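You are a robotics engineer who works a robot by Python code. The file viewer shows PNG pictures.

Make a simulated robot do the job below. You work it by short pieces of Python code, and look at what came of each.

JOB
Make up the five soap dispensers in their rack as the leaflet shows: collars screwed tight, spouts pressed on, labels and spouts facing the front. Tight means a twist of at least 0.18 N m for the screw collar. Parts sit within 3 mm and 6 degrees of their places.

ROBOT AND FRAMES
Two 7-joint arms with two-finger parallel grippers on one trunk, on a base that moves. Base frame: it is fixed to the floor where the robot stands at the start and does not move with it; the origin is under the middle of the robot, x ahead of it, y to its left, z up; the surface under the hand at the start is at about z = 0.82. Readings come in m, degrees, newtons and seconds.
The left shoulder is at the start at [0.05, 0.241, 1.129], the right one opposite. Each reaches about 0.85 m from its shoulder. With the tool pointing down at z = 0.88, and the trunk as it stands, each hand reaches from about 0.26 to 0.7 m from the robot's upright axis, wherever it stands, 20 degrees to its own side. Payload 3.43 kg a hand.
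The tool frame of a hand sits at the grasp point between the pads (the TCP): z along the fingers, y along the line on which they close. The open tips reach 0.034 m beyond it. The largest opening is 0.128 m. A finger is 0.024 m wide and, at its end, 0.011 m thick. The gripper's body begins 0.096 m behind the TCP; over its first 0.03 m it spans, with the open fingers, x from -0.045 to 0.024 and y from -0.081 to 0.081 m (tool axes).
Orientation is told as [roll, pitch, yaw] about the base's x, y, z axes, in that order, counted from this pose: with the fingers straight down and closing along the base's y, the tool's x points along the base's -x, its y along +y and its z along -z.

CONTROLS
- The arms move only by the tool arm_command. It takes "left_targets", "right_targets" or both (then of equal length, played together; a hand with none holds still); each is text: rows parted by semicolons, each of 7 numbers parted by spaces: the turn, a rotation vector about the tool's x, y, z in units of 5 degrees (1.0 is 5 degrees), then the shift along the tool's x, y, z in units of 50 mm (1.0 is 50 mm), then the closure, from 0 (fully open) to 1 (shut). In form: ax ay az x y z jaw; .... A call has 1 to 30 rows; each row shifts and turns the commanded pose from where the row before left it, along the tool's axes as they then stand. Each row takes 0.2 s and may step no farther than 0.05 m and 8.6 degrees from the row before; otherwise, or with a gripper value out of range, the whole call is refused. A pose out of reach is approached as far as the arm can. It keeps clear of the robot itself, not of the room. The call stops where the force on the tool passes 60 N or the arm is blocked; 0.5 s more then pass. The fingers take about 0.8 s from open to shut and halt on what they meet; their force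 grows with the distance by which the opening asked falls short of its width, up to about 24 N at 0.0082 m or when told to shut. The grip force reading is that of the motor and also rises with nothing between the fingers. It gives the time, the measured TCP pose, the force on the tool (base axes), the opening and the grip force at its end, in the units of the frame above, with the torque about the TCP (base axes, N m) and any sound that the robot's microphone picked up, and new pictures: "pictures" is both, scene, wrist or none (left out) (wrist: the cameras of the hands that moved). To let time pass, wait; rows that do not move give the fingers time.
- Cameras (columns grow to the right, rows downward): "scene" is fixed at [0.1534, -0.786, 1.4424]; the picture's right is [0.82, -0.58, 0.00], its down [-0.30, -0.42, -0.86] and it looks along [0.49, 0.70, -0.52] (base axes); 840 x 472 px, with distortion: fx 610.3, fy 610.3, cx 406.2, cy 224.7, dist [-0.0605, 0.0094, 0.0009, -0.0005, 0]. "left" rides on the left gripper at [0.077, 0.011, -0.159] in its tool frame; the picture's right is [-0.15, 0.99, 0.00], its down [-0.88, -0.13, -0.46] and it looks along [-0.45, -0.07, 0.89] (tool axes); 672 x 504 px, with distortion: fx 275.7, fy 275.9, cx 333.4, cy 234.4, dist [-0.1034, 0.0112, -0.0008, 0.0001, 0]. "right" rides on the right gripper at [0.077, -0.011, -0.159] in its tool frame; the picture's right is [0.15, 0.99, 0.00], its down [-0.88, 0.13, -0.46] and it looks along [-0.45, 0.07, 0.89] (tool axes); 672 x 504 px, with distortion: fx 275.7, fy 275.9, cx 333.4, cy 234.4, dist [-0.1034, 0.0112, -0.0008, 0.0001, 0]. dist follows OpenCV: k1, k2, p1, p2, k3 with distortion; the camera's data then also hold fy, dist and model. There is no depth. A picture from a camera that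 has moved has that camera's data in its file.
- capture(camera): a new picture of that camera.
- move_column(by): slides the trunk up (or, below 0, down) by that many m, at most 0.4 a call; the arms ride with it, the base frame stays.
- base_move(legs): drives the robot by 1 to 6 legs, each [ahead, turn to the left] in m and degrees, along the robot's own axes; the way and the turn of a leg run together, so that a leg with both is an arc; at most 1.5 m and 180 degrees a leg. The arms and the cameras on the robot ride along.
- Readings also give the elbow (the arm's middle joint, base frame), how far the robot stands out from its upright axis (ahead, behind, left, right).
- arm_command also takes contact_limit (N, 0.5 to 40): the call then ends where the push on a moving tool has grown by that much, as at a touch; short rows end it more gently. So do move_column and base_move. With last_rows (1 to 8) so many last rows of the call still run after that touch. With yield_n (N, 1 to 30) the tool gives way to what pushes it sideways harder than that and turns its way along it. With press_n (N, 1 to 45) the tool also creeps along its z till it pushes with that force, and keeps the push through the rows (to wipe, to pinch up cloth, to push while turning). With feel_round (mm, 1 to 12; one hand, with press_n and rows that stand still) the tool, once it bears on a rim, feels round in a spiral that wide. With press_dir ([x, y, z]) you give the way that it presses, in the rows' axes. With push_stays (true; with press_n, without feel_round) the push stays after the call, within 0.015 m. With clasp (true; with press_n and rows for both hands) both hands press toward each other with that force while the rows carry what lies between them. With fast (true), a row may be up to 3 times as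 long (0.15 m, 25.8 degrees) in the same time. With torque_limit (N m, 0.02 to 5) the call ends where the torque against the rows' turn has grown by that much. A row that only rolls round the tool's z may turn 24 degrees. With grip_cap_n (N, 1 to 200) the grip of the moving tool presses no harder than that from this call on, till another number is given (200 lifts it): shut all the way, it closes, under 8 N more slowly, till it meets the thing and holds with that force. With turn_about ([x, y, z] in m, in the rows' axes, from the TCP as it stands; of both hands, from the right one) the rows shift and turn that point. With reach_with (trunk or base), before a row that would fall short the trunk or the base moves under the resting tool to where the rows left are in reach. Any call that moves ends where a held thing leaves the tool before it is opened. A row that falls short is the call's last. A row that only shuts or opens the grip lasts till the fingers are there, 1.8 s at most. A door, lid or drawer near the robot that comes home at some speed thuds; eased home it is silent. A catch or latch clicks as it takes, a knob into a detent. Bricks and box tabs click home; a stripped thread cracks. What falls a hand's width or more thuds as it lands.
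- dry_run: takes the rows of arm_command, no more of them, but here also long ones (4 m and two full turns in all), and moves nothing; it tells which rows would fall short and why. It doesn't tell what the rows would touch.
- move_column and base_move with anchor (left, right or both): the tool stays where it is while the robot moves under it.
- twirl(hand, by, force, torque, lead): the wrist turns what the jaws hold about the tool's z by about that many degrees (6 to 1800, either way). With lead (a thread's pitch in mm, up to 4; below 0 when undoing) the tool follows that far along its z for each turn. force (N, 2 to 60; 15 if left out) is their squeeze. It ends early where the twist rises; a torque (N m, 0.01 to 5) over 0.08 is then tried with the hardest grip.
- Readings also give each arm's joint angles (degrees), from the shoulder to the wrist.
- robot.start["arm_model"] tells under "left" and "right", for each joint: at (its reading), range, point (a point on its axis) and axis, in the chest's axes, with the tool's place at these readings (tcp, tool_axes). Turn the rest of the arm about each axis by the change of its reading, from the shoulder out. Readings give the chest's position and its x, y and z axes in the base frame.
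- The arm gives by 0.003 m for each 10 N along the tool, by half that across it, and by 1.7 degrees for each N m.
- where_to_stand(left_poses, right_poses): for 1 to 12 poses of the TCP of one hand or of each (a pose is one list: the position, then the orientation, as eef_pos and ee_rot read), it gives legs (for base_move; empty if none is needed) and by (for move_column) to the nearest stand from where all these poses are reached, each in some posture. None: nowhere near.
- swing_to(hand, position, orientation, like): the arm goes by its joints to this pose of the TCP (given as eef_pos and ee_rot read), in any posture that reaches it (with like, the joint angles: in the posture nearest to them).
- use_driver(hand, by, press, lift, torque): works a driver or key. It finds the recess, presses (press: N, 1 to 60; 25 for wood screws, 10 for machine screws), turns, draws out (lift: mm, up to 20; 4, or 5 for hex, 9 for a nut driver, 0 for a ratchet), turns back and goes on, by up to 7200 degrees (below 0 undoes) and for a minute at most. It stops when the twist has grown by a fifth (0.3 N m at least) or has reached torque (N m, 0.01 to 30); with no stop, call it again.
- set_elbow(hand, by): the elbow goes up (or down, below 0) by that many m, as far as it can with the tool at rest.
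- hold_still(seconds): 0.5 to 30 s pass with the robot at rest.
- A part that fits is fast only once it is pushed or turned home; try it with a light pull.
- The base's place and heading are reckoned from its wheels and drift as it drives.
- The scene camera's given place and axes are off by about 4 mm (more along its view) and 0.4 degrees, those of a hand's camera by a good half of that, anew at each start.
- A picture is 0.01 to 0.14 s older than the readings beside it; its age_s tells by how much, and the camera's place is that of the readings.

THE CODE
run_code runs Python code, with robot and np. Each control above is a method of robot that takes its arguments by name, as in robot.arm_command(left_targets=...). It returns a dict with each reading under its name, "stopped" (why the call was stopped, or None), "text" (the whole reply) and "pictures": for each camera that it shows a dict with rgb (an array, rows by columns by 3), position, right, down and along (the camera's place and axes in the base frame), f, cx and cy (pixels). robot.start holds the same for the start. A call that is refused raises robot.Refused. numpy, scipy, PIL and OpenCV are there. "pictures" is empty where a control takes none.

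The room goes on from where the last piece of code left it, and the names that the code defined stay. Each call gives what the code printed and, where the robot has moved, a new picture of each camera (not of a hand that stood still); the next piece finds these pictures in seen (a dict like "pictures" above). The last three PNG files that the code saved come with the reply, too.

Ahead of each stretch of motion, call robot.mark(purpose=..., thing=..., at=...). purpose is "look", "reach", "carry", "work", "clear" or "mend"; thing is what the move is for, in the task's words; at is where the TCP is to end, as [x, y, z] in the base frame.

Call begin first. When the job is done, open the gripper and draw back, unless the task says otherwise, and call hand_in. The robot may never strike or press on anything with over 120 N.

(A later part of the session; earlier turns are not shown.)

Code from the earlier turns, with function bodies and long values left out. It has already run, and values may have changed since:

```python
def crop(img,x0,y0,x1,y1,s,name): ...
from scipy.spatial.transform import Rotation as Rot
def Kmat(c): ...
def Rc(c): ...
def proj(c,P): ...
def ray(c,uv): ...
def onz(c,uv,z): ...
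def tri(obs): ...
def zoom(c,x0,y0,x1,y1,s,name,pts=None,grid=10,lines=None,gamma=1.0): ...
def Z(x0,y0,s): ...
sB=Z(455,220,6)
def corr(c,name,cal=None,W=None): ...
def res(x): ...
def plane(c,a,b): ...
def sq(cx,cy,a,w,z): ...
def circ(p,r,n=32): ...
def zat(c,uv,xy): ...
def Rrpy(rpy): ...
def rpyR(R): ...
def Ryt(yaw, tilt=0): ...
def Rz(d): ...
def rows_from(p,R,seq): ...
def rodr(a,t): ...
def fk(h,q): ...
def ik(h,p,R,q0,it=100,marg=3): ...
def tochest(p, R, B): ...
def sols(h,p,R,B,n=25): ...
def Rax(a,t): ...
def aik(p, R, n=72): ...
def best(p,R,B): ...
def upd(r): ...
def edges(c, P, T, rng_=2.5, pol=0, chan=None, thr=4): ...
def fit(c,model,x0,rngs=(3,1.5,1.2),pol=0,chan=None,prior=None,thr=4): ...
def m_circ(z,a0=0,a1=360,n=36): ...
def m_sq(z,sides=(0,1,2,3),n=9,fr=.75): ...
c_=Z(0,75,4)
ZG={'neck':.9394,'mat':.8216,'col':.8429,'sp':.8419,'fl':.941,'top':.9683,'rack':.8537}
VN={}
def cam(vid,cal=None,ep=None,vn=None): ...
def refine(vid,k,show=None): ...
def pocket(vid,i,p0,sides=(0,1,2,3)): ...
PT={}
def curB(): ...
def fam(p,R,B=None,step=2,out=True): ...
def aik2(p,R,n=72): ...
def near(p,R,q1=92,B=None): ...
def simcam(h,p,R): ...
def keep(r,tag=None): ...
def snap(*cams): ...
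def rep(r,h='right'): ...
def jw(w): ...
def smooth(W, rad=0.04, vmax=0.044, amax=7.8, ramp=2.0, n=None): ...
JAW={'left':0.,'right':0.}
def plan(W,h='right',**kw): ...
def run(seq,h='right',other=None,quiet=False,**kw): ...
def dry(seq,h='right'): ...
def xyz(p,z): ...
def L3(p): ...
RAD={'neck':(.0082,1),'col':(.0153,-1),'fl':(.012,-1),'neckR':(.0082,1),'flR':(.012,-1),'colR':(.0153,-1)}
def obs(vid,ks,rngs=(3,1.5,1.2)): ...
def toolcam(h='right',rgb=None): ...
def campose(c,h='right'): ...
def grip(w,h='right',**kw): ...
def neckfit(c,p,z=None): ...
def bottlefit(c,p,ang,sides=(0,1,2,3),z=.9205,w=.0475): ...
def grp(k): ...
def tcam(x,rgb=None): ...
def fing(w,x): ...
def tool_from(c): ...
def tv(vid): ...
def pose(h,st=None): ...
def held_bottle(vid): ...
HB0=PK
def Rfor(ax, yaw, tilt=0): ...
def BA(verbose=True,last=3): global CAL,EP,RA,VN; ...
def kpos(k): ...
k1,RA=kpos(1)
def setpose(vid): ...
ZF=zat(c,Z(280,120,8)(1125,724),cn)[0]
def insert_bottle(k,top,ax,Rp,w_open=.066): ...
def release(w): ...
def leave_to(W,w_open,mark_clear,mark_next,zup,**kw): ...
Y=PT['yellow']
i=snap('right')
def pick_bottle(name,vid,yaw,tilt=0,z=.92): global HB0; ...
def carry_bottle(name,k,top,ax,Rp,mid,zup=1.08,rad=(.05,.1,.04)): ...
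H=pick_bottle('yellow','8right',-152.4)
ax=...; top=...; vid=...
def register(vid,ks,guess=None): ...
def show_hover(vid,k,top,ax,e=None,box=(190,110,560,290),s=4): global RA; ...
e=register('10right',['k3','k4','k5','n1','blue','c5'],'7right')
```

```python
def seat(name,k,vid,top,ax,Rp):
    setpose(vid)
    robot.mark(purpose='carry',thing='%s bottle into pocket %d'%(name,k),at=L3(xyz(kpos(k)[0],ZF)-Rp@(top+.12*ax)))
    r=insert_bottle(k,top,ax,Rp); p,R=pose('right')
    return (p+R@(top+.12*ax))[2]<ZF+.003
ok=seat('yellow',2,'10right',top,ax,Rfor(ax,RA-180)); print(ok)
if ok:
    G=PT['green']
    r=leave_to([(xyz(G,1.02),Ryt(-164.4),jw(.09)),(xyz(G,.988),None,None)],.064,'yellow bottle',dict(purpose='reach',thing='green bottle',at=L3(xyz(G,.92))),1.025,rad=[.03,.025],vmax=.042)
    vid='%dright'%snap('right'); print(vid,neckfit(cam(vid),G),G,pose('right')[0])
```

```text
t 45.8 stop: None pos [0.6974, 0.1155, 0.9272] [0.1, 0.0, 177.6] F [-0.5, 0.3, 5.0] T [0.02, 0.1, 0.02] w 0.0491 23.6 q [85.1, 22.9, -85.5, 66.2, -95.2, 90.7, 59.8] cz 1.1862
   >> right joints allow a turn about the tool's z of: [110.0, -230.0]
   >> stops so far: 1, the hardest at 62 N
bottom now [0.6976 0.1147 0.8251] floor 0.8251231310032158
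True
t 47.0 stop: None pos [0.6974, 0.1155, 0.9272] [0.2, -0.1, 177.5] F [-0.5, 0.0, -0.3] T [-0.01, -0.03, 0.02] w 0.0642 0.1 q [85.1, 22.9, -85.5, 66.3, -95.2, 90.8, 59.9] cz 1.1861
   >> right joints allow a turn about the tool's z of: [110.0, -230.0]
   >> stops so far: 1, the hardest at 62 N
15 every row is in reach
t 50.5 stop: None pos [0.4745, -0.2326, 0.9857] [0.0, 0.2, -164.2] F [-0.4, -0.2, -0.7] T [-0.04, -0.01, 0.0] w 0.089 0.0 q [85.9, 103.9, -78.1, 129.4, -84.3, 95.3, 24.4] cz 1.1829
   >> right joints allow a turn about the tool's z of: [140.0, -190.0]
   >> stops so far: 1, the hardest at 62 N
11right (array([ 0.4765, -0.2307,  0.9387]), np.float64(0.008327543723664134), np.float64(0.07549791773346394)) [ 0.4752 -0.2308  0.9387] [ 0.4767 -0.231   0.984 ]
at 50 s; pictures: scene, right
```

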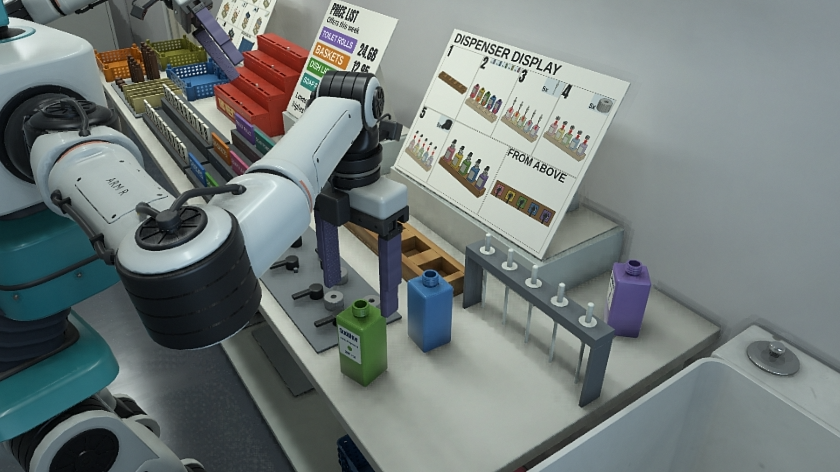

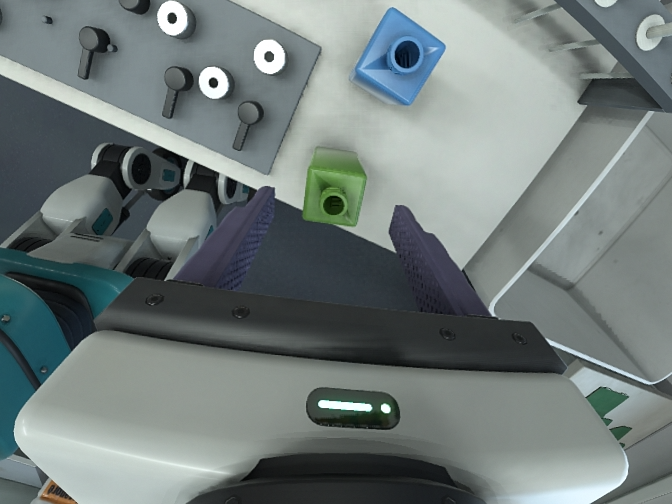

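```python
e=register('11right',['green','blue','c3','c4','c5','f5'])
def carry_bottle(name,k,top,ax,Rp,mid,zup=1.08,rad=.04,zin=1.02):
    bot=top+.12*ax; K=kpos(k)[0]; hov=xyz(K,ZG['rack']+.010)-Rp@bot; p,R=pose('right')
    s=plan([(xyz(p,zup),R)]+mid+[(xyz(hov,zin),Rp),(hov,Rp)],rad=rad,vmax=.036,ramp=2.5); d=dry(s); print(len(s),d)
    if not d.startswith('every'): return None
    robot.mark(purpose='carry',thing='%s bottle to pocket %d of the rack'%(name,k),at=L3(hov-[0,0,.038]))
    r=run(s); return '%dright'%snap('right')
H=pick_bottle('green','11right',-164.4)
if H:
    top,ax=H; Rp=Rfor(ax,RA-180)
    vid=carry_bottle('green',3,top,ax,Rp,[],zup=.995,zin=.995,rad=[.035,.03])
    PT['n2']=xyz(kpos(2)[0],ZG['neckR'])
    e=register(vid,['k4','k5','n1','n2','blue'],'10right'); show_hover(vid,3,top,ax,e,box=(100,110,560,290),s=3)
```

```text
11right green d mm [1.3 0.1] 0.0083 0.08
11right blue d mm [1.  0.2] 0.0083 0.07
11right c3 d mm [ 1.  -0.2] 0.0152 0.1
11right c4 d mm [ 1.2 -0.1] 0.0152 0.08
11right c5 d mm [1.1 0.1] 0.0152 0.09
11right f5 d mm [0.1 1.4] 0.0124 0.16
rms 0.56 {'col': 0.8413, 'fl': 0.9391, 'mat': 0.821, 'neck': 0.9386, 'neckR': 0.945, 'rack': 0.8531, 'sp': 0.8403, 'top': 0.966} cal [-0.01 -0.11  0.13] [-0.35 -1.32 -0.17]
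  11right [-0.07 -0.06  0.02] [-1.03  0.16  0.68]
fit (array([ 0.4723, -0.2318]), np.float64(15.260884797002225), np.float64(0.049704645691880454), np.float64(0.15245048263372757))
t 53.9 stop: None pos [0.4734, -0.2312, 0.9207] [-0.1, -0.2, -164.7] F [0.2, -0.4, 0.5] T [-0.02, 0.01, 0.0] w 0.0801 0.0 q [78.7, 103.7, -86.3, 129.5, -92.5, 82.8, 25.0] cz 1.1829
   >> right joints allow a turn about the tool's z of: [140.0, -190.0]
   >> stops so far: 1, the hardest at 62 N
t 55.1 stop: None pos [0.4734, -0.2312, 0.9207] [-0.1, -0.2, -164.7] F [-0.6, -0.5, -0.3] T [0.01, 0.02, 0.01] w 0.0491 24.0 q [78.7, 103.7, -86.3, 129.5, -92.5, 82.8, 25.0] cz 1.1829
   >> right joints allow a turn about the tool's z of: [140.0, -190.0]
   >> stops so far: 1, the hardest at 62 N
held [-0.0002 -0.     -0.0199] [0.0008 0.0024 1.    ]
15 every row is in reach
t 58.6 stop: None pos [0.6928, 0.0348, 0.9653] [0.0, -0.2, 178.1] F [-0.8, -0.2, -0.6] T [-0.01, -0.03, 0.0] w 0.0491 23.6 q [86.5, 36.5, -81.9, 77.2, -93.9, 95.3, 56.4] cz 1.1878
   >> right joints allow a turn about the tool's z of: [110.0, -220.0]
   >> stops so far: 1, the hardest at 62 N
13right k4 d mm [ 0.4 -0.7] (np.float64(-2.5), np.float64(0.0524)) 0.07
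13right k5 d mm [ 0.  -1.2] (np.float64(-2.4), np.float64(0.0524)) 0.07
13right n1 d mm [1.  0.1] 0.0083 0.06
13right n2 d mm [0.5 0.2] 0.0084 0.07
13right blue d mm [-1.3 -2.4] 0.0083 0.06
rms 0.56 {'col': 0.8413, 'fl': 0.9392, 'mat': 0.8211, 'neck': 0.9387, 'neckR': 0.9438, 'rack': 0.8531, 'sp': 0.8403, 'top': 0.9661} cal [-0.01 -0.1   0.13] [-0.36 -1.3  -0.08]
  13right [0.11 0.01 0.06] [-0.69  0.23 -0.76]
RA -2.223431475950793 bottom [0.6941 0.034  0.8636] pocket [0.6946 0.0325 0.8531] corr mm [  0.6  -1.5 -10.4] [ -0.1736  -0.0877 178.1704]
at 59 s; pictures: scene, right, a.png
```

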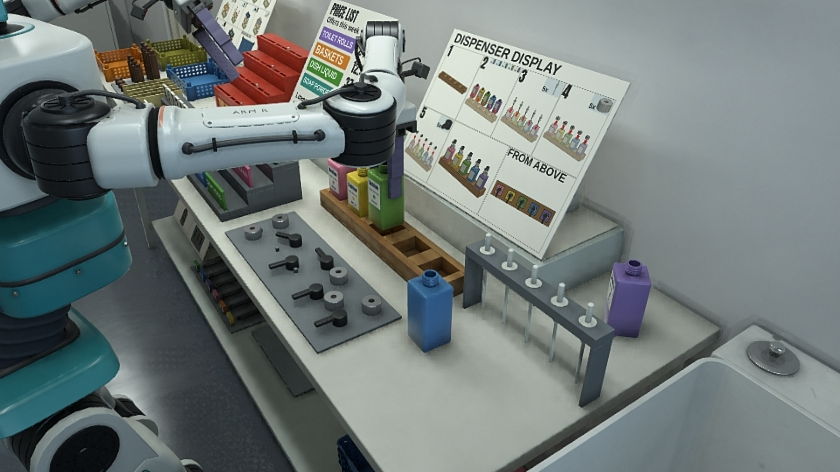

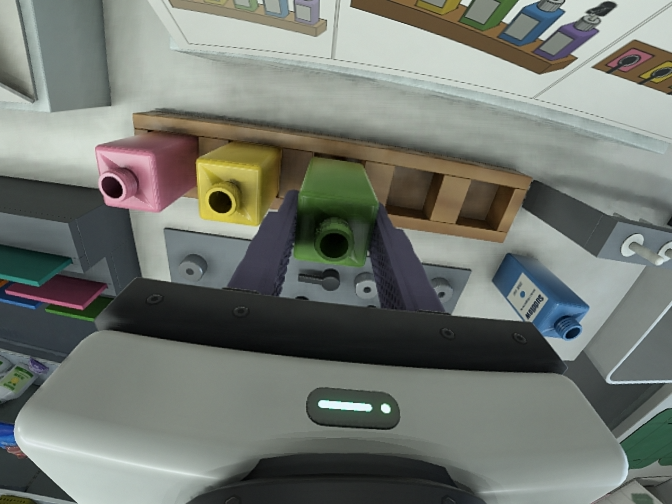

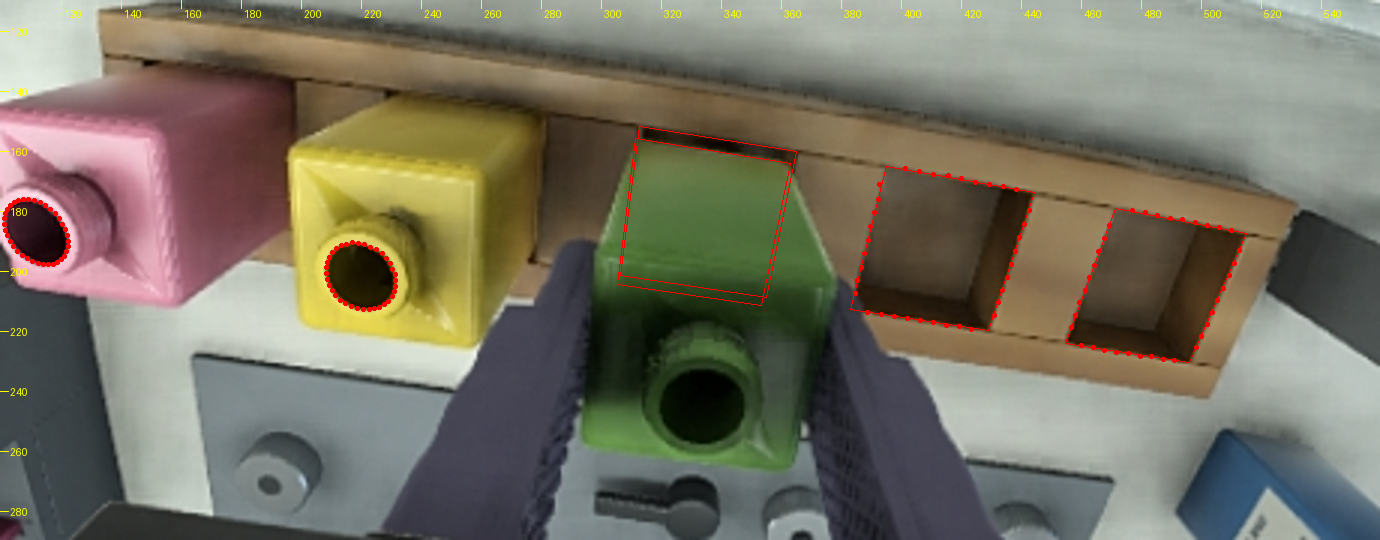

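```python
f=bottlefit(cam('11right'),PT['blue'],-4.4,w=.049); print(f[:4]); f2=bottlefit(cam('8right'),PT['blue'],-4.4,w=.049); print(f2[:4])
ok=seat('green',3,'13right',top,ax,Rfor(ax,RA-180)); print(ok)
if ok:
    G=PT['blue']; yb=-184.4
    r=leave_to([(xyz(G,1.02),Ryt(yb),jw(.09)),(xyz(G,.988),None,None)],.064,'green bottle',dict(purpose='reach',thing='blue bottle',at=L3(xyz(G,.92))),1.025,rad=[.03,.025],vmax=.042)
    vid='%dright'%snap('right'); print(vid,neckfit(cam(vid),G),G,pose('right')[0])
```

```text
(array([ 0.5918, -0.2307]), np.float64(-5.069084961526558), np.float64(0.04983444976017984), np.float64(0.10289118400064985))
(array([ 0.5917, -0.231 ]), np.float64(-5.039979302132822), np.float64(0.04814276459496098), np.float64(0.13547758485767641))
t 61.4 stop: None pos [0.6939, 0.0331, 0.9265] [0.2, 0.0, 177.6] F [-0.5, -0.8, 5.8] T [-0.04, 0.15, 0.05] w 0.0491 23.4 q [82.8, 36.7, -83.2, 77.2, -96.3, 91.1, 56.7] cz 1.1879
   >> right joints allow a turn about the tool's z of: [110.0, -220.0]
   >> stops so far: 1, the hardest at 62 N
bottom now [0.6945 0.032  0.8245] floor 0.8251231310032158
True
t 62.6 stop: None pos [0.6938, 0.0333, 0.9265] [0.2, 0.0, 177.6] F [-0.7, 0.3, -0.3] T [0.02, 0.0, 0.01] w 0.0638 0.0 q [82.8, 36.7, -83.2, 77.4, -96.3, 91.2, 56.9] cz 1.1878
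   >> right joints allow a turn about the tool's z of: [110.0, -220.0]
   >> stops so far: 1, the hardest at 62 N
12 every row is in reach
t 66.0 stop: None pos [0.5918, -0.2314, 0.9874] [0.3, -0.2, 175.6] F [0.3, 0.6, -0.4] T [-0.01, -0.02, 0.02] w 0.0901 0.1 q [83.3, 83.9, -76.4, 104.3, -89.0, 97.2, 39.0] cz 1.1878
   >> right joints allow a turn about the tool's z of: [130.0, -210.0]
   >> stops so far: 1, the hardest at 62 N
14right (array([ 0.5909, -0.2305,  0.9387]), np.float64(0.008425339815109824), np.float64(0.06852080961530585)) [ 0.5922 -0.2311  0.9387] [ 0.5925 -0.2304  0.9866]
at 66 s; pictures: scene, right
```

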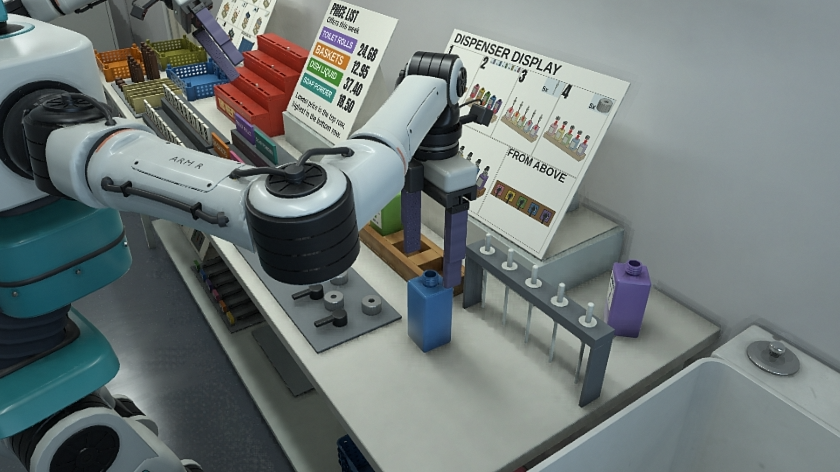

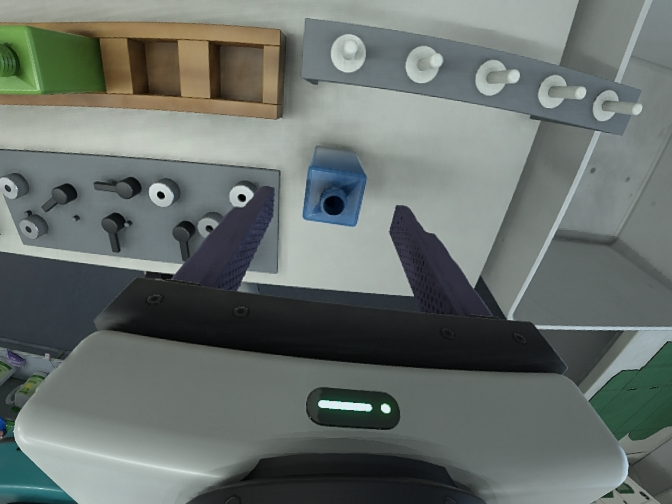

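```python
e=register('14right',['blue','k4','k5','f1','f2','f3','f4','f5','c3'])
H=pick_bottle('blue','14right',-185)
if H:
    top,ax=H; Rp=Rfor(ax,RA-90)
    vid=carry_bottle('blue',4,top,ax,Rp,[([.635,-.13,1.0],Ryt(-125))],zup=.995,zin=.995,rad=[.035,.05,.03])
    PT['n3']=xyz(kpos(3)[0],ZG['neckR']); print(vid)
    c=cam(vid); zoom(c,0,0,672,330,2,'a.png',pts=proj(c,np.array([PT[k] for k in PT if k[0] in 'kcnft'])),grid=50)
```

```text
14right blue d mm [-1.4  0.6] 0.0084 0.07
14right k4 d mm [-0.7  1.2] (np.float64(-2.1), np.float64(0.0522)) 0.11
14right k5 d mm [-0.8  1. ] (np.float64(-2.1), np.float64(0.0525)) 0.08
14right f1 d mm [-0.7  1.1] 0.0115 0.07
14right f2 d mm [-0.8  0.4] 0.0115 0.07
14right f3 d mm [-0.9  0.2] 0.0115 0.07
14right f4 d mm [-0.9 -0. ] 0.0115 0.07
14right f5 d mm [-1.  -0.2] 0.0115 0.07
14right c3 d mm [-1.1  1.3] 0.0153 0.07
rms 0.55 {'col': 0.8415, 'fl': 0.9394, 'mat': 0.8213, 'neck': 0.9388, 'neckR': 0.944, 'rack': 0.8533, 'sp': 0.8405, 'top': 0.9662} cal [-0.01 -0.11  0.13] [-0.32 -1.38 -0.08]
  14right [-0.01  0.    0.02] [ 0.73 -0.51 -0.79]
fit (array([ 0.5916, -0.2308]), np.float64(-4.518184282938405), np.float64(0.04876481525792018), np.float64(0.28202683781087867))
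t 69.1 stop: None pos [0.5901, -0.231, 0.9219] [-0.2, -0.1, 174.8] F [-0.6, 0.4, -0.1] T [-0.01, 0.01, 0.02] w 0.0804 0.0 q [75.8, 84.6, -80.5, 104.9, -92.3, 85.8, 39.7] cz 1.1878
   >> right joints allow a turn about the tool's z of: [130.0, -210.0]
   >> stops so far: 1, the hardest at 62 N
t 70.5 stop: None pos [0.5901, -0.231, 0.9219] [-0.2, 0.0, 174.8] F [0.6, 0.1, 0.3] T [-0.03, 0.0, 0.0] w 0.0497 23.4 q [75.8, 84.6, -80.5, 104.9, -92.3, 85.8, 39.7] cz 1.1878
   >> right joints allow a turn about the tool's z of: [130.0, -210.0]
   >> stops so far: 1, the hardest at 62 N
held [ 0.0006 -0.0001 -0.0189] [0.0002 0.0046 1.    ]
16 every row is in reach
t 74.1 stop: None pos [0.6904, -0.0497, 0.9653] [0.2, 0.0, -92.2] F [0.7, 0.0, -1.0] T [0.0, 0.03, 0.0] w 0.0497 24.1 q [85.1, 49.1, -80.3, 83.7, -94.1, 95.5, -39.5] cz 1.1886
   >> right joints allow a turn about the tool's z of: [210.0, -130.0]
   >> stops so far: 1, the hardest at 62 N
16right
at 74 s; pictures: scene, right, a.png
```

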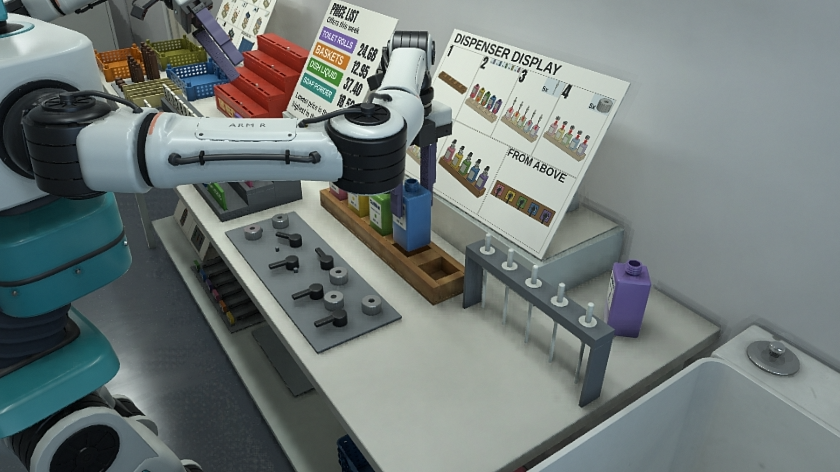

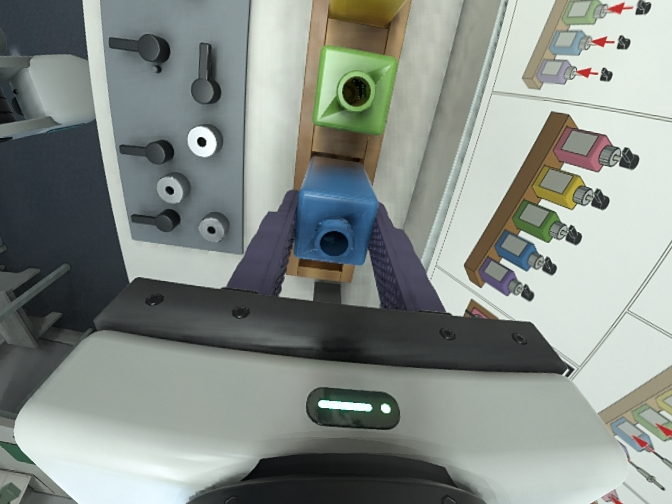

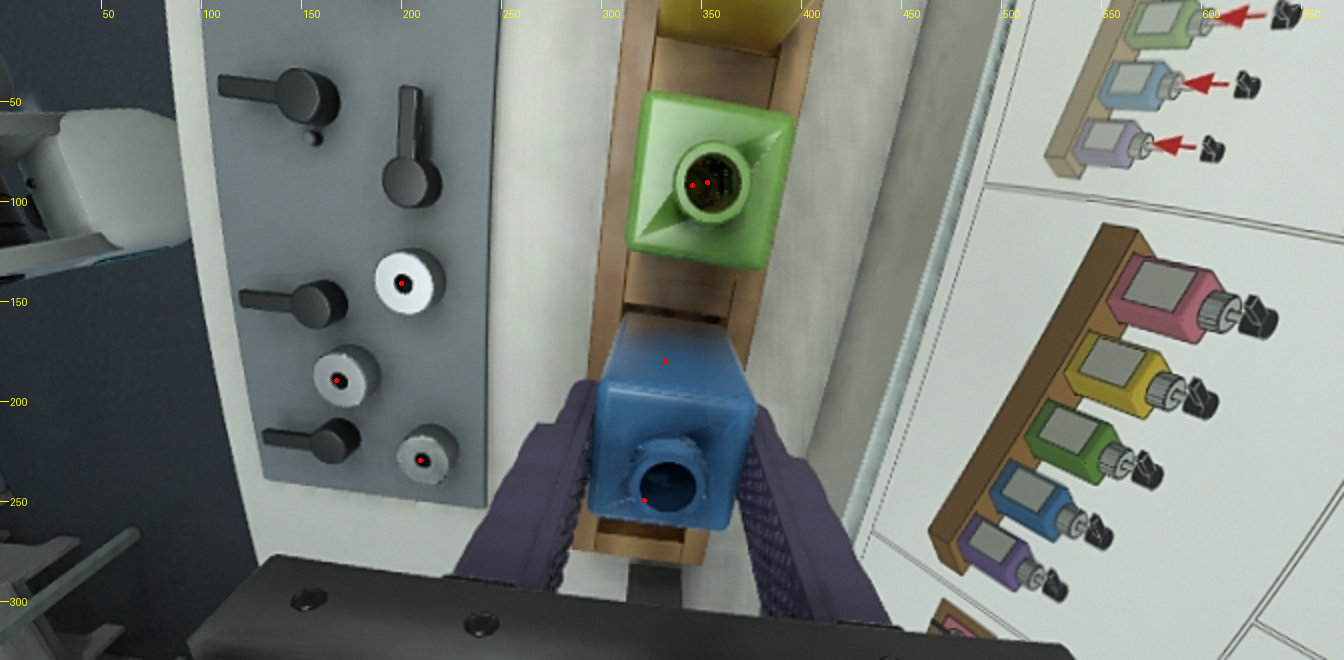

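```python
e=register('16right',['c3','c4','c5','n3'])
show_hover('16right',4,top,ax,e,box=(280,110,400,290),s=7)
```

```text
16right c3 d mm [ 1.5 -0. ] 0.0151 0.08
16right c4 d mm [ 1.6 -0.1] 0.0151 0.07
16right c5 d mm [1.4 0.2] 0.0151 0.19
16right n3 d mm [ 1.8 -0.1] 0.0084 0.07
rms 0.55 {'col': 0.8413, 'fl': 0.9393, 'mat': 0.8211, 'neck': 0.9387, 'neckR': 0.9439, 'rack': 0.8532, 'sp': 0.8404, 'top': 0.9661} cal [-0.01 -0.1   0.12] [-0.38 -1.43 -0.13]
  16right [0.02 0.05 0.  ] [-0.64  0.12  0.53]
RA -2.2388269868429043 bottom [ 0.6914 -0.0497  0.8633] pocket [ 0.6915 -0.0494  0.8532] corr mm [  0.1   0.3 -10.2] [  0.1606  -0.0665 -92.191 ]
at 74 s; pictures: a.png
```

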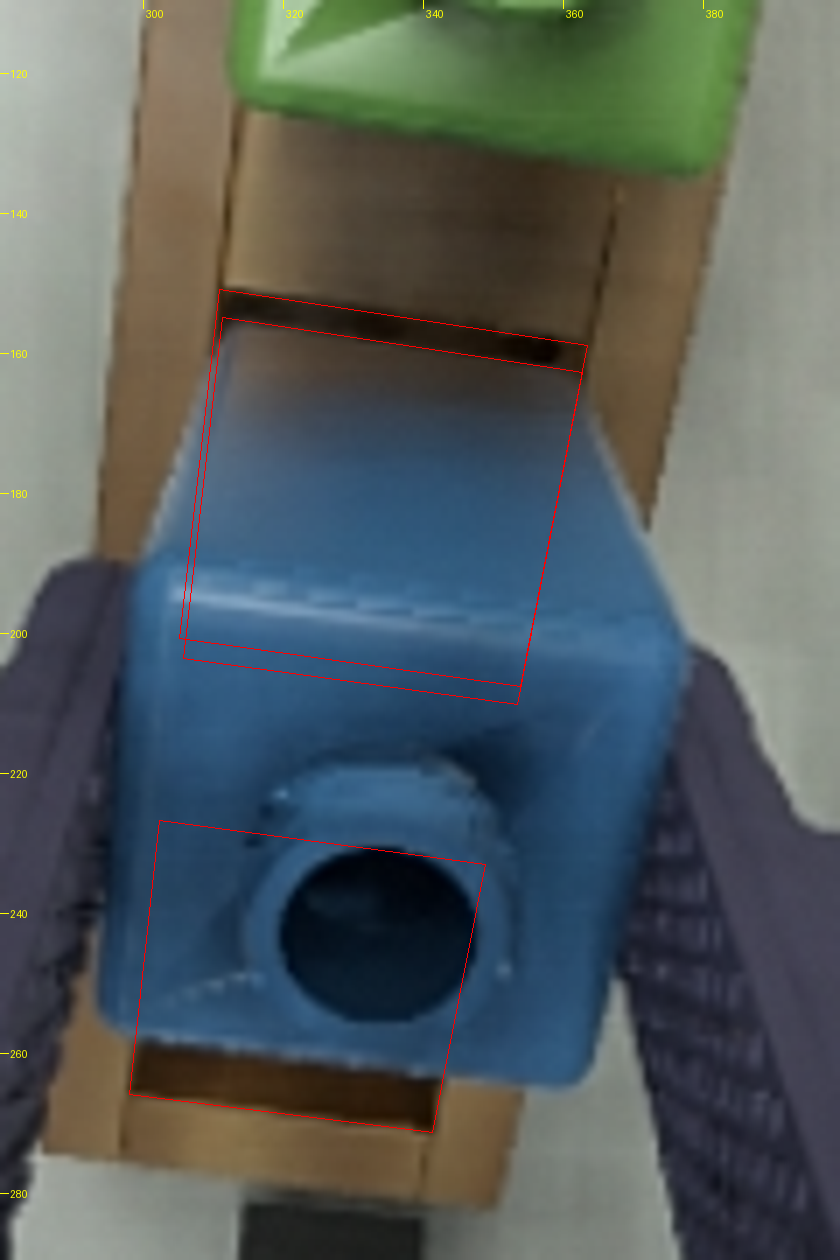

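```python
ok=seat('blue',4,'16right',top,ax,Rfor(ax,RA-90)); print(ok)
cS=cam('1scene'); cL=cam('1left')
LB,e_=tri([(cS,np.array(sB(517,237))),(cL,np.array(c_(263,757)))]); print('leaflet BR',LB,e_)
u=Rz(RA)@[0,1.,0]
def onplane(c,uv,p0,n):
    d=ray(c,uv); return c['position']+d*((p0-c['position'])@n)/(d@n)
LT=onplane(cS,(629.5,82.5),LB,u); print('leaflet TR',LT)
print('purple',PT['purple'])
for v in('1right','1scene'):
    c=cam(v); print(v,bottlefit(c,PT['purple'],44.5,w=.049,z=.919)[:4])
c=cam('1right'); a=Z(70,0,5); A=onz(c,a(432,1020),.819);Bq=onz(c,a(489,1107),.819); print(A,Bq,np.degrees(np.arctan2(*(Bq-A)[1::-1])))
print('wall?',onz(cS,(665,288),.819),onz(cS,(720,326),.819))
for t in(25,30,35): print(t,near(xyz(PT['purple'],.92),Ryt(-45.5,t),90),near(xyz(PT['purple'],1.0),Ryt(-45.5,t),95),near([.82,-.36,1.10],Ryt(-45.5,t),100))
```

```text
t 76.8 stop: None pos [0.6904, -0.0496, 0.9273] [0.1, 0.0, -92.3] F [-0.7, -0.7, 4.0] T [-0.03, 0.08, 0.0] w 0.0497 24.2 q [81.2, 48.9, -81.4, 83.1, -96.1, 91.2, -39.8] cz 1.1886
   >> right joints allow a turn about the tool's z of: [210.0, -130.0]
   >> stops so far: 1, the hardest at 62 N
bottom now [ 0.6909 -0.0496  0.8244] floor 0.8251231310032158
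True
leaflet BR [ 0.7891 -0.2648  0.906 ] [array([ 0.9, -1.1]), array([ 0.4, -1. ])]
leaflet TR [ 0.9306 -0.2704  1.1654]
purple [ 0.851  -0.3866  0.9387]
1right (array([ 0.8525, -0.3893]), np.float64(43.83921756908416), np.float64(0.050727394870078865), np.float64(0.1486034597583845))
1scene (array([ 0.8514, -0.3848]), np.float64(42.41790470730282), np.float64(0.051837500380869636), np.float64(0.19706941449480492))
[ 0.8197 -0.3857  0.819 ] [ 0.8525 -0.3549  0.819 ] 43.175991431611614
wall? [ 0.9963 -0.3703  0.819 ] [ 0.98   -0.4826  0.819 ]
25 None None [ 100.0232   52.2314  -78.15     39.8526 -119.3225   89.5198 -136.2552]
30 [  89.9697   48.3174 -114.1608   30.7637  -91.6955   56.2381 -130.7696] [  94.9469   50.8215  -99.0348   33.6104 -105.2666   68.092  -133.3501] [  99.9918   56.7965  -82.051    50.3156 -119.8504   87.0966 -129.8535]
35 [  89.9651   52.8247 -111.5678   41.5439 -104.3374   54.3679 -119.9662] [  95.0798   55.3852 -100.1242   44.5237 -111.8966   65.8872 -124.7005] [ 100.0165   60.1729  -84.9516   58.4713 -122.2248   84.7431 -124.3492]
at 77 s; pictures: scene, right
```

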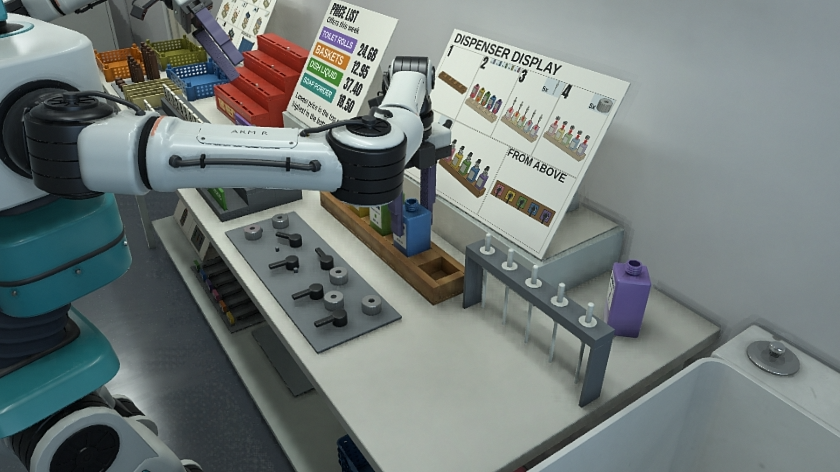

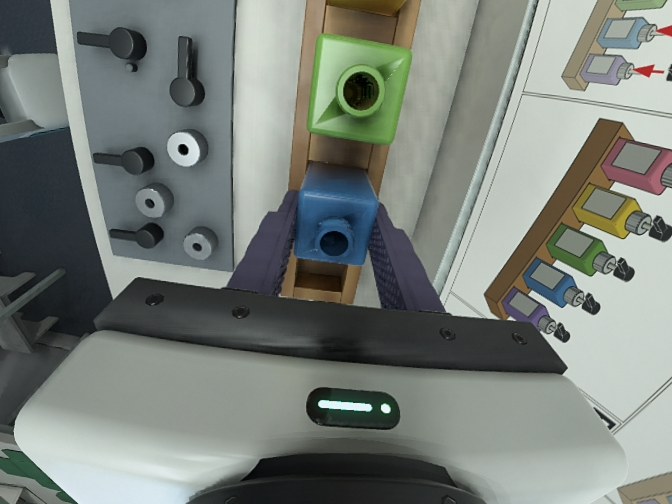

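```python
def boxpts(x0,x1,y0,y1,z0,z1,n=5):
    g=np.array(np.meshgrid(np.linspace(x0,x1,n),np.linspace(y0,y1,n),np.linspace(z0,z1,n))).reshape(3,-1).T; return g
def handpts(w):
    return np.vstack([boxpts(-.045,.026,-.083,.083,-.16,-.096),boxpts(.05,.105,-.035,.015,-.19,-.135),boxpts(-.045,.045,-.045,.045,-.28,-.16),boxpts(-.012,.012,w/2,w/2+.017,-.096,.034),boxpts(-.012,.012,-w/2-.017,-w/2,-.096,.034)])
from scipy.spatial import cKDTree
LEAF=np.array([LB+(LT-LB)*a+u*b for a in np.linspace(0,1,40) for b in np.linspace(0,.42,50)])
RISER=np.array([[.785+a,-.27+b,.9] for a in np.linspace(0,.2,20) for b in np.linspace(0,.43,40)])
def obst(): return {'leaf':cKDTree(np.vstack([LEAF,RISER])),'pumps':cKDTree(np.array([xyz(PT['f%d'%i],z) for i in range(1,6) for z in(.94,.955,.966)]+[[x,y,.937] for x in(.675,.715) for y in np.linspace(-.46,-.205,30)]))}
def clear(seq,extra=None):
    O=obst(); out={}
    for k,T in O.items():
        d=[T.query(np.vstack([handpts(.128*(1-j))]+([extra] if extra is not None else []))@R.T+p)[0].min() for p,R,j in seq]; out[k]=(round(min(d),3),int(np.argmin(d)))
    return out
YP=-46.5; TP_=31; hd=Rz(YP)@[1.,0,0]
GP=xyz(PT['purple'],.92)-.008*hd; HP=GP-.03*hd+[0,0,.065]
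p,R=pose('right'); JAW['right']=jw(.07)
W=[([.70,-.25,1.06],Ryt(-58,20),jw(.08)),([.775,-.345,1.035],Ryt(YP,TP_),jw(.085)),(HP,None,None)]
s=plan([(xyz(p,1.03),R,jw(.07))]+W,rad=[.03,.06,.03],vmax=.04); JAW['right']=1.
s2=s+[(GP,Ryt(YP,TP_),jw(.08))]
print(len(s),clear(s2),dry(s2))
```

```text
14 {'leaf': (np.float64(0.003), 14), 'pumps': (np.float64(0.021), 14)} every row is in reach
at 77 s; pictures: scene
```

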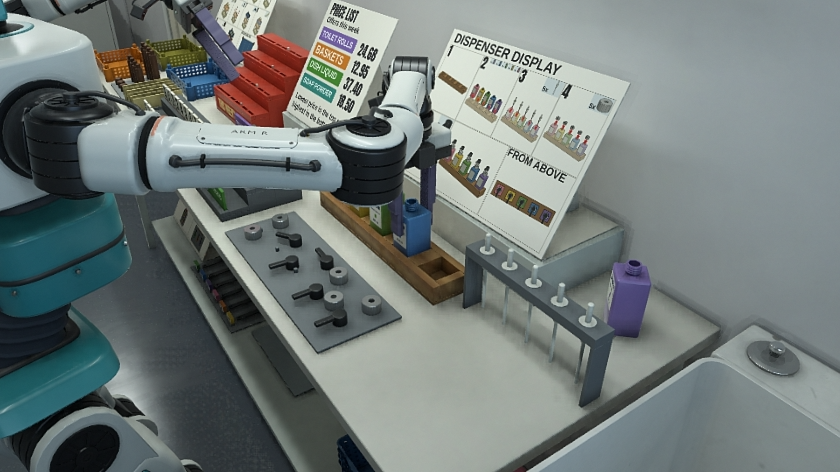

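```python
def neckpose(yaw,t):
    R=Ryt(yaw,t); return xyz(PT['purple'],.9268)-R@np.array([.005,0,.034]),R
for yaw in(-15,-22,-28,-34):
    for t in(26,):
        g,Rg=neckpose(yaw,t); q=near(g,Rg,92)
        Rp=Ryt(yaw+44.3,t); gp=xyz(kpos(5)[0],.9268+.006)-Rp@np.array([.005,0,.034])
        print(yaw,t,g,clear([(g,Rg,jw(.06))]),q.round() if q is not None else None,near(gp,Rp,80).round(),near(gp+[0,0,.13],Rp,90).round())
```

```text
-15 26 [ 0.8409 -0.3839  0.9596] {'leaf': (np.float64(0.038), 0), 'pumps': (np.float64(0.069), 0)} [  92.   58. -101.   37.  -86.   60. -171.] [  81.   80.  -82.  108.  -98.   64. -166.] [  90.   76.  -68.  104.  -90.   86. -167.]
-22 26 [ 0.8414 -0.3827  0.9596] {'leaf': (np.float64(0.034), 0), 'pumps': (np.float64(0.069), 0)} [  92.   57. -100.   38.  -91.   61. -161.] [  80.   80.  -81.  110. -103.   66. -155.] [  90.   76.  -68.  106.  -94.   87. -158.]
-28 26 [ 0.8418 -0.3817  0.9596] {'leaf': (np.float64(0.029), 0), 'pumps': (np.float64(0.069), 0)} [  92.   56. -100.   38.  -94.   62. -153.] [  80.   79.  -80.  112. -106.   68. -146.] [  90.   75.  -67.  107.  -97.   89. -150.]
-34 26 [ 0.8424 -0.3808  0.9596] {'leaf': (np.float64(0.022), 0), 'pumps': (np.float64(0.069), 0)} [  92.   54. -101.   36.  -96.   63. -146.] [  80.   78.  -81.  113. -109.   70. -138.] [  90.   73.  -67.  108.  -99.   91. -143.]
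at 77 s; pictures: none, as the robot has not moved
```

```python
YP=-26;TP_=26
g,Rg=neckpose(YP,TP_); hd=Rz(YP)@[1.,0,0]; HP=g-.012*hd+[0,0,.035]
W=[([.70,-.26,1.05],Ryt(-45,17),jw(.06)),([.785,-.36,1.03],Rg,jw(.055)),(HP,None,None)]
p,R=pose('right'); JAW['right']=jw(.07); s=plan([(xyz(p,1.03),R,jw(.07))]+W,rad=[.03,.06,.03],vmax=.04); JAW['right']=1.
print(clear(s+[(g,Rg,jw(.05))]),dry(s+[(g,Rg,jw(.05))]))
r=leave_to(W,.07,'blue bottle',dict(purpose='reach',thing='purple bottle',at=L3(g)),1.03,rad=[.03,.06,.03],vmax=.04)
vid='%dright'%snap('right'); print(vid,neckfit(cam(vid),PT['purple']),PT['purple'],pose('right')[0],HP)
```

```text
{'leaf': (np.float64(0.031), 15), 'pumps': (np.float64(0.047), 9)} every row is in reach
t 77.7 stop: None pos [0.6904, -0.0495, 0.9245] [0.1, -0.1, -92.3] F [-0.4, 0.9, 0.1] T [0.02, -0.01, 0.02] w 0.0697 0.0 q [81.0, 48.9, -81.5, 83.1, -96.2, 91.0, -39.7] cz 1.1885
   >> right joints allow a turn about the tool's z of: [210.0, -130.0]
   >> stops so far: 1, the hardest at 62 N
15 every row is in reach
t 81.1 stop: None pos [0.8301, -0.3776, 0.9964] [-0.3, -26.0, -25.7] F [0.7, 0.3, -0.2] T [-0.02, -0.02, -0.03] w 0.0558 0.1 q [88.7, 60.8, -82.3, 46.6, -106.8, 71.1, -152.9] cz 1.1882
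   >> right joints allow a turn about the tool's z of: [330.0, -20.0]
   >> stops so far: 1, the hardest at 62 N
17right (array([ 0.8538, -0.3876,  0.9387]), np.float64(0.008345239376682603), np.float64(0.08714362600956113)) [ 0.851  -0.3866  0.9387] [ 0.8326 -0.3774  0.996 ] [ 0.8309 -0.3768  0.9946]
at 81 s; pictures: scene, right
```

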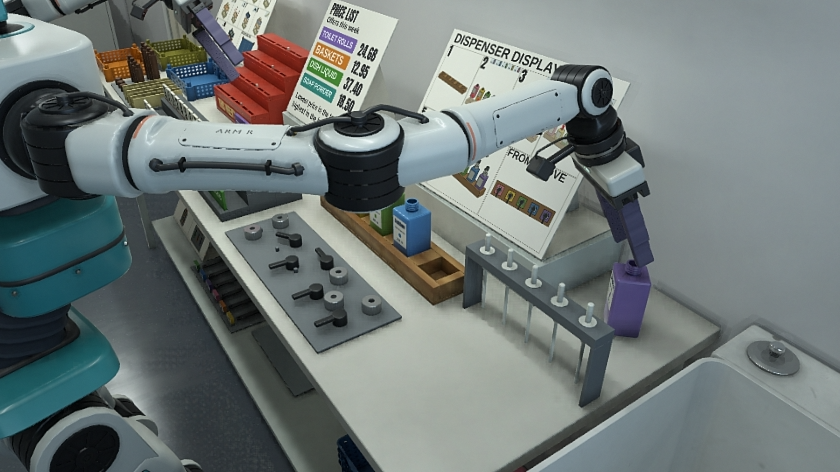

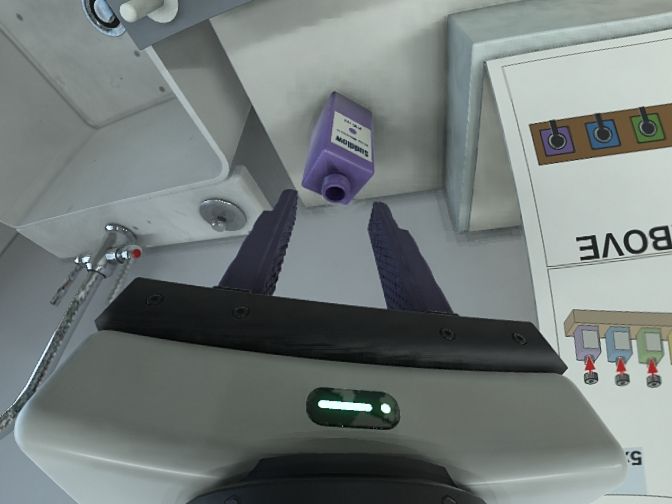

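```python
def m_bottle(c,Rb0,hw=.0248,rho=.0025,bottom=True,neck=True,top_=False):
    # x: neck-top position(3), small rotvec(3). Bottle frame: z up, origin at neck top
    def f(x):
        R=Rot.from_rotvec(x[3:6]).as_matrix()@Rb0; o=np.array(x[:3]); cb=R.T@(c['position']-o); a=hw-rho; zb=-.12+rho; zt=-.0195-rho
        P=[];T=[]
        if neck:
            t=np.linspace(0,2*np.pi,24,endpoint=False); P+=list(np.c_[.00835*np.cos(t),.00835*np.sin(t),0*t]); T+=list(np.c_[-np.sin(t),np.cos(t),0*t])
        N=[np.array(v,float) for v in([1,0,0],[0,1,0],[-1,0,0],[0,-1,0])]
        if not hasattr(f,'vis'): f.vis=[(n@cb)>a for n in N]
        def add(A,B,out,n):
            d=(B-A)/np.linalg.norm(B-A)
            for s in np.linspace(.1,.9,n):
                q=A+(B-A)*s; m=np.cross(d,cb-q); m/=np.linalg.norm(m); m*=np.sign(m@out); P.append(q+rho*m); T.append(d)
        for k in range(4):
            n,n2=N[k],N[(k+1)%4]
            if f.vis[k]!=f.vis[(k+1)%4]: add(a*(n+n2)+[0,0,zb],a*(n+n2)+[0,0,zt-.01],n+n2,14)
            if f.vis[k] and bottom: add(a*(n-n2)+[0,0,zb],a*(n+n2)+[0,0,zb],n+[0,0,-1],10)
        return np.array(P)@R.T+o,np.array(T)@R.T
    return f
c=cam('17right'); nk=neckfit(c,PT['purple'])[0]; Rb=Rz(43.5)
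M=m_bottle(c,Rb); x,m,e=fit(c,M,np.r_[nk,0,0,0],rngs=(3,1.5,1.2),prior=[.003,.003,.003,1e-4,1e-4,.05]); print(x[:3],np.degrees(x[3:]),m)
zoom(c,280,80,400,220,8,'a.png',pts=e,lines=[proj(c,M(x)[0][24:])])
print(zat(c,(352.5,171.),xyz(nk,0)))
```

```text
[ 0.8529 -0.3873  0.9396] [-0.0001  0.0001  0.6134] 0.09237312968997924
(np.float64(0.9088210374730252), np.float64(0.014046792040038024))
at 81 s; pictures: a.png
```

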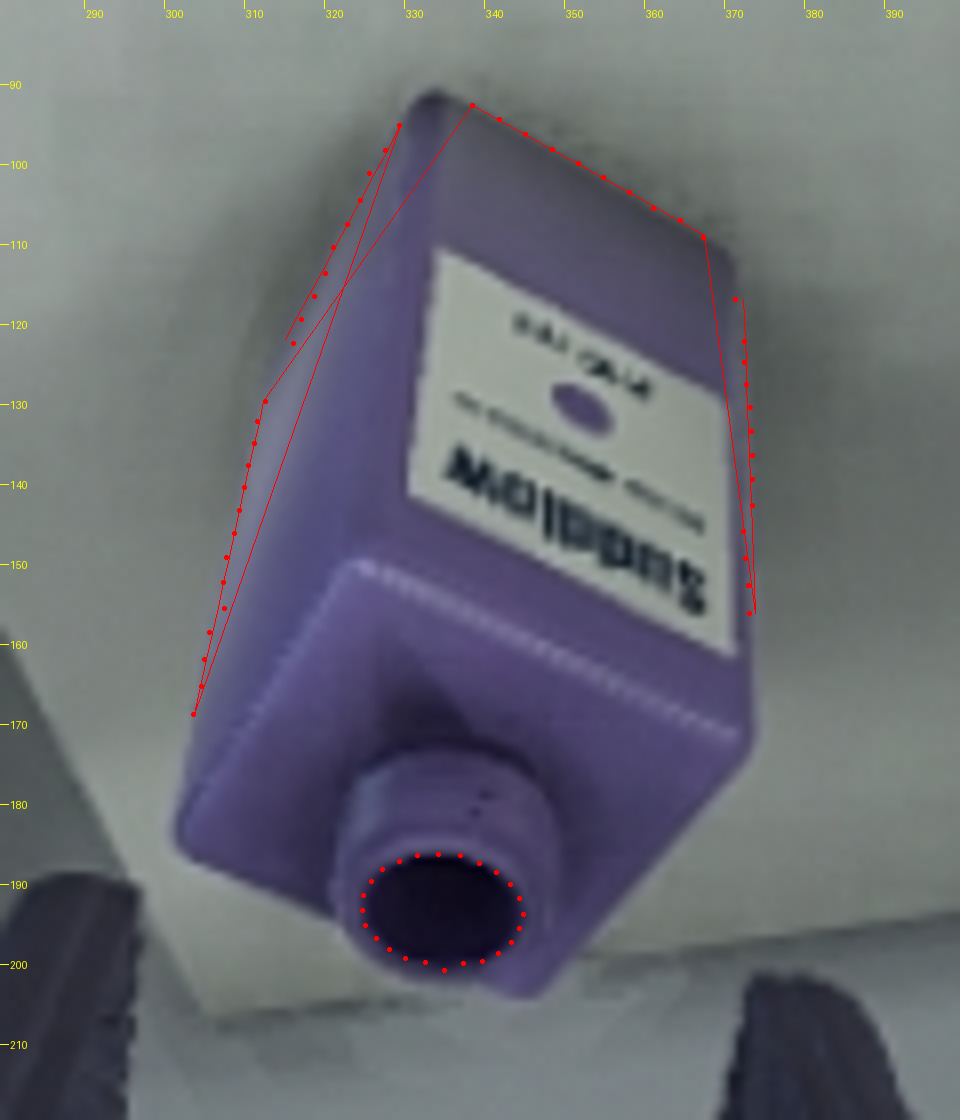

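```python
NP=x[:3].copy(); AP=43.5+np.degrees(x[5]); dv=c['position']-NP; dv[2]=0; dv/=np.linalg.norm(dv)
zb=zat(c,(336,172.3),NP+.0110*dv); print('neck base',zb,NP[2]-zb[0])
hN=NP[2]-zb[0]
g=xyz(NP,NP[2]-min(hN,.0175)+.0045)-Rg@np.array([.005,0,.034]); print(g)
s=plan([(g,Rg,jw(.042))],vmax=.01,ramp=1)
robot.mark(purpose='reach',thing='purple bottle, by its neck',at=L3(g))
r=run(s,contact_limit=6)
if not r['stopped']: grip(0)
vid='%dright'%snap('right'); c=cam(vid); M=m_bottle(c,Rz(AP))
x,m,e=fit(c,M,np.r_[NP,0,0,0],rngs=(3,1.5,1.2),prior=[.003,.003,.002,.02,.02,.05]); print(vid,x[:3],np.degrees(x[3:]),m)
zoom(c,280,90,400,240,7,'a.png',pts=e)
```

```text
neck base (np.float64(0.9255355742190066), np.float64(0.0006855195076086504)) 0.01406527946989089
[ 0.8436 -0.3828  0.9628]
t 83.0 stop: None pos [0.8405, -0.3832, 0.9635] [0.1, -25.9, -26.3] F [0.6, -0.4, 0.9] T [0.0, 0.0, -0.03] w 0.0429 0.1 q [84.9, 57.3, -81.9, 39.1, -104.9, 66.2, -155.7] cz 1.1882
   >> right joints allow a turn about the tool's z of: [330.0, -10.0]
   >> stops so far: 1, the hardest at 62 N
t 83.7 stop: None pos [0.8405, -0.3833, 0.9634] [0.1, -25.9, -26.3] F [0.3, 0.5, -0.3] T [-0.01, 0.01, 0.02] w 0.0217 24.2 q [84.9, 57.3, -81.9, 39.1, -104.9, 66.2, -155.6] cz 1.1882
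   >> right joints allow a turn about the tool's z of: [330.0, -10.0]
   >> stops so far: 1, the hardest at 62 N
18right [ 0.8598 -0.3915  0.9325] [2.3119 3.1029 0.128 ] 0.22186614796448878
at 84 s; pictures: scene, right, a.png
```

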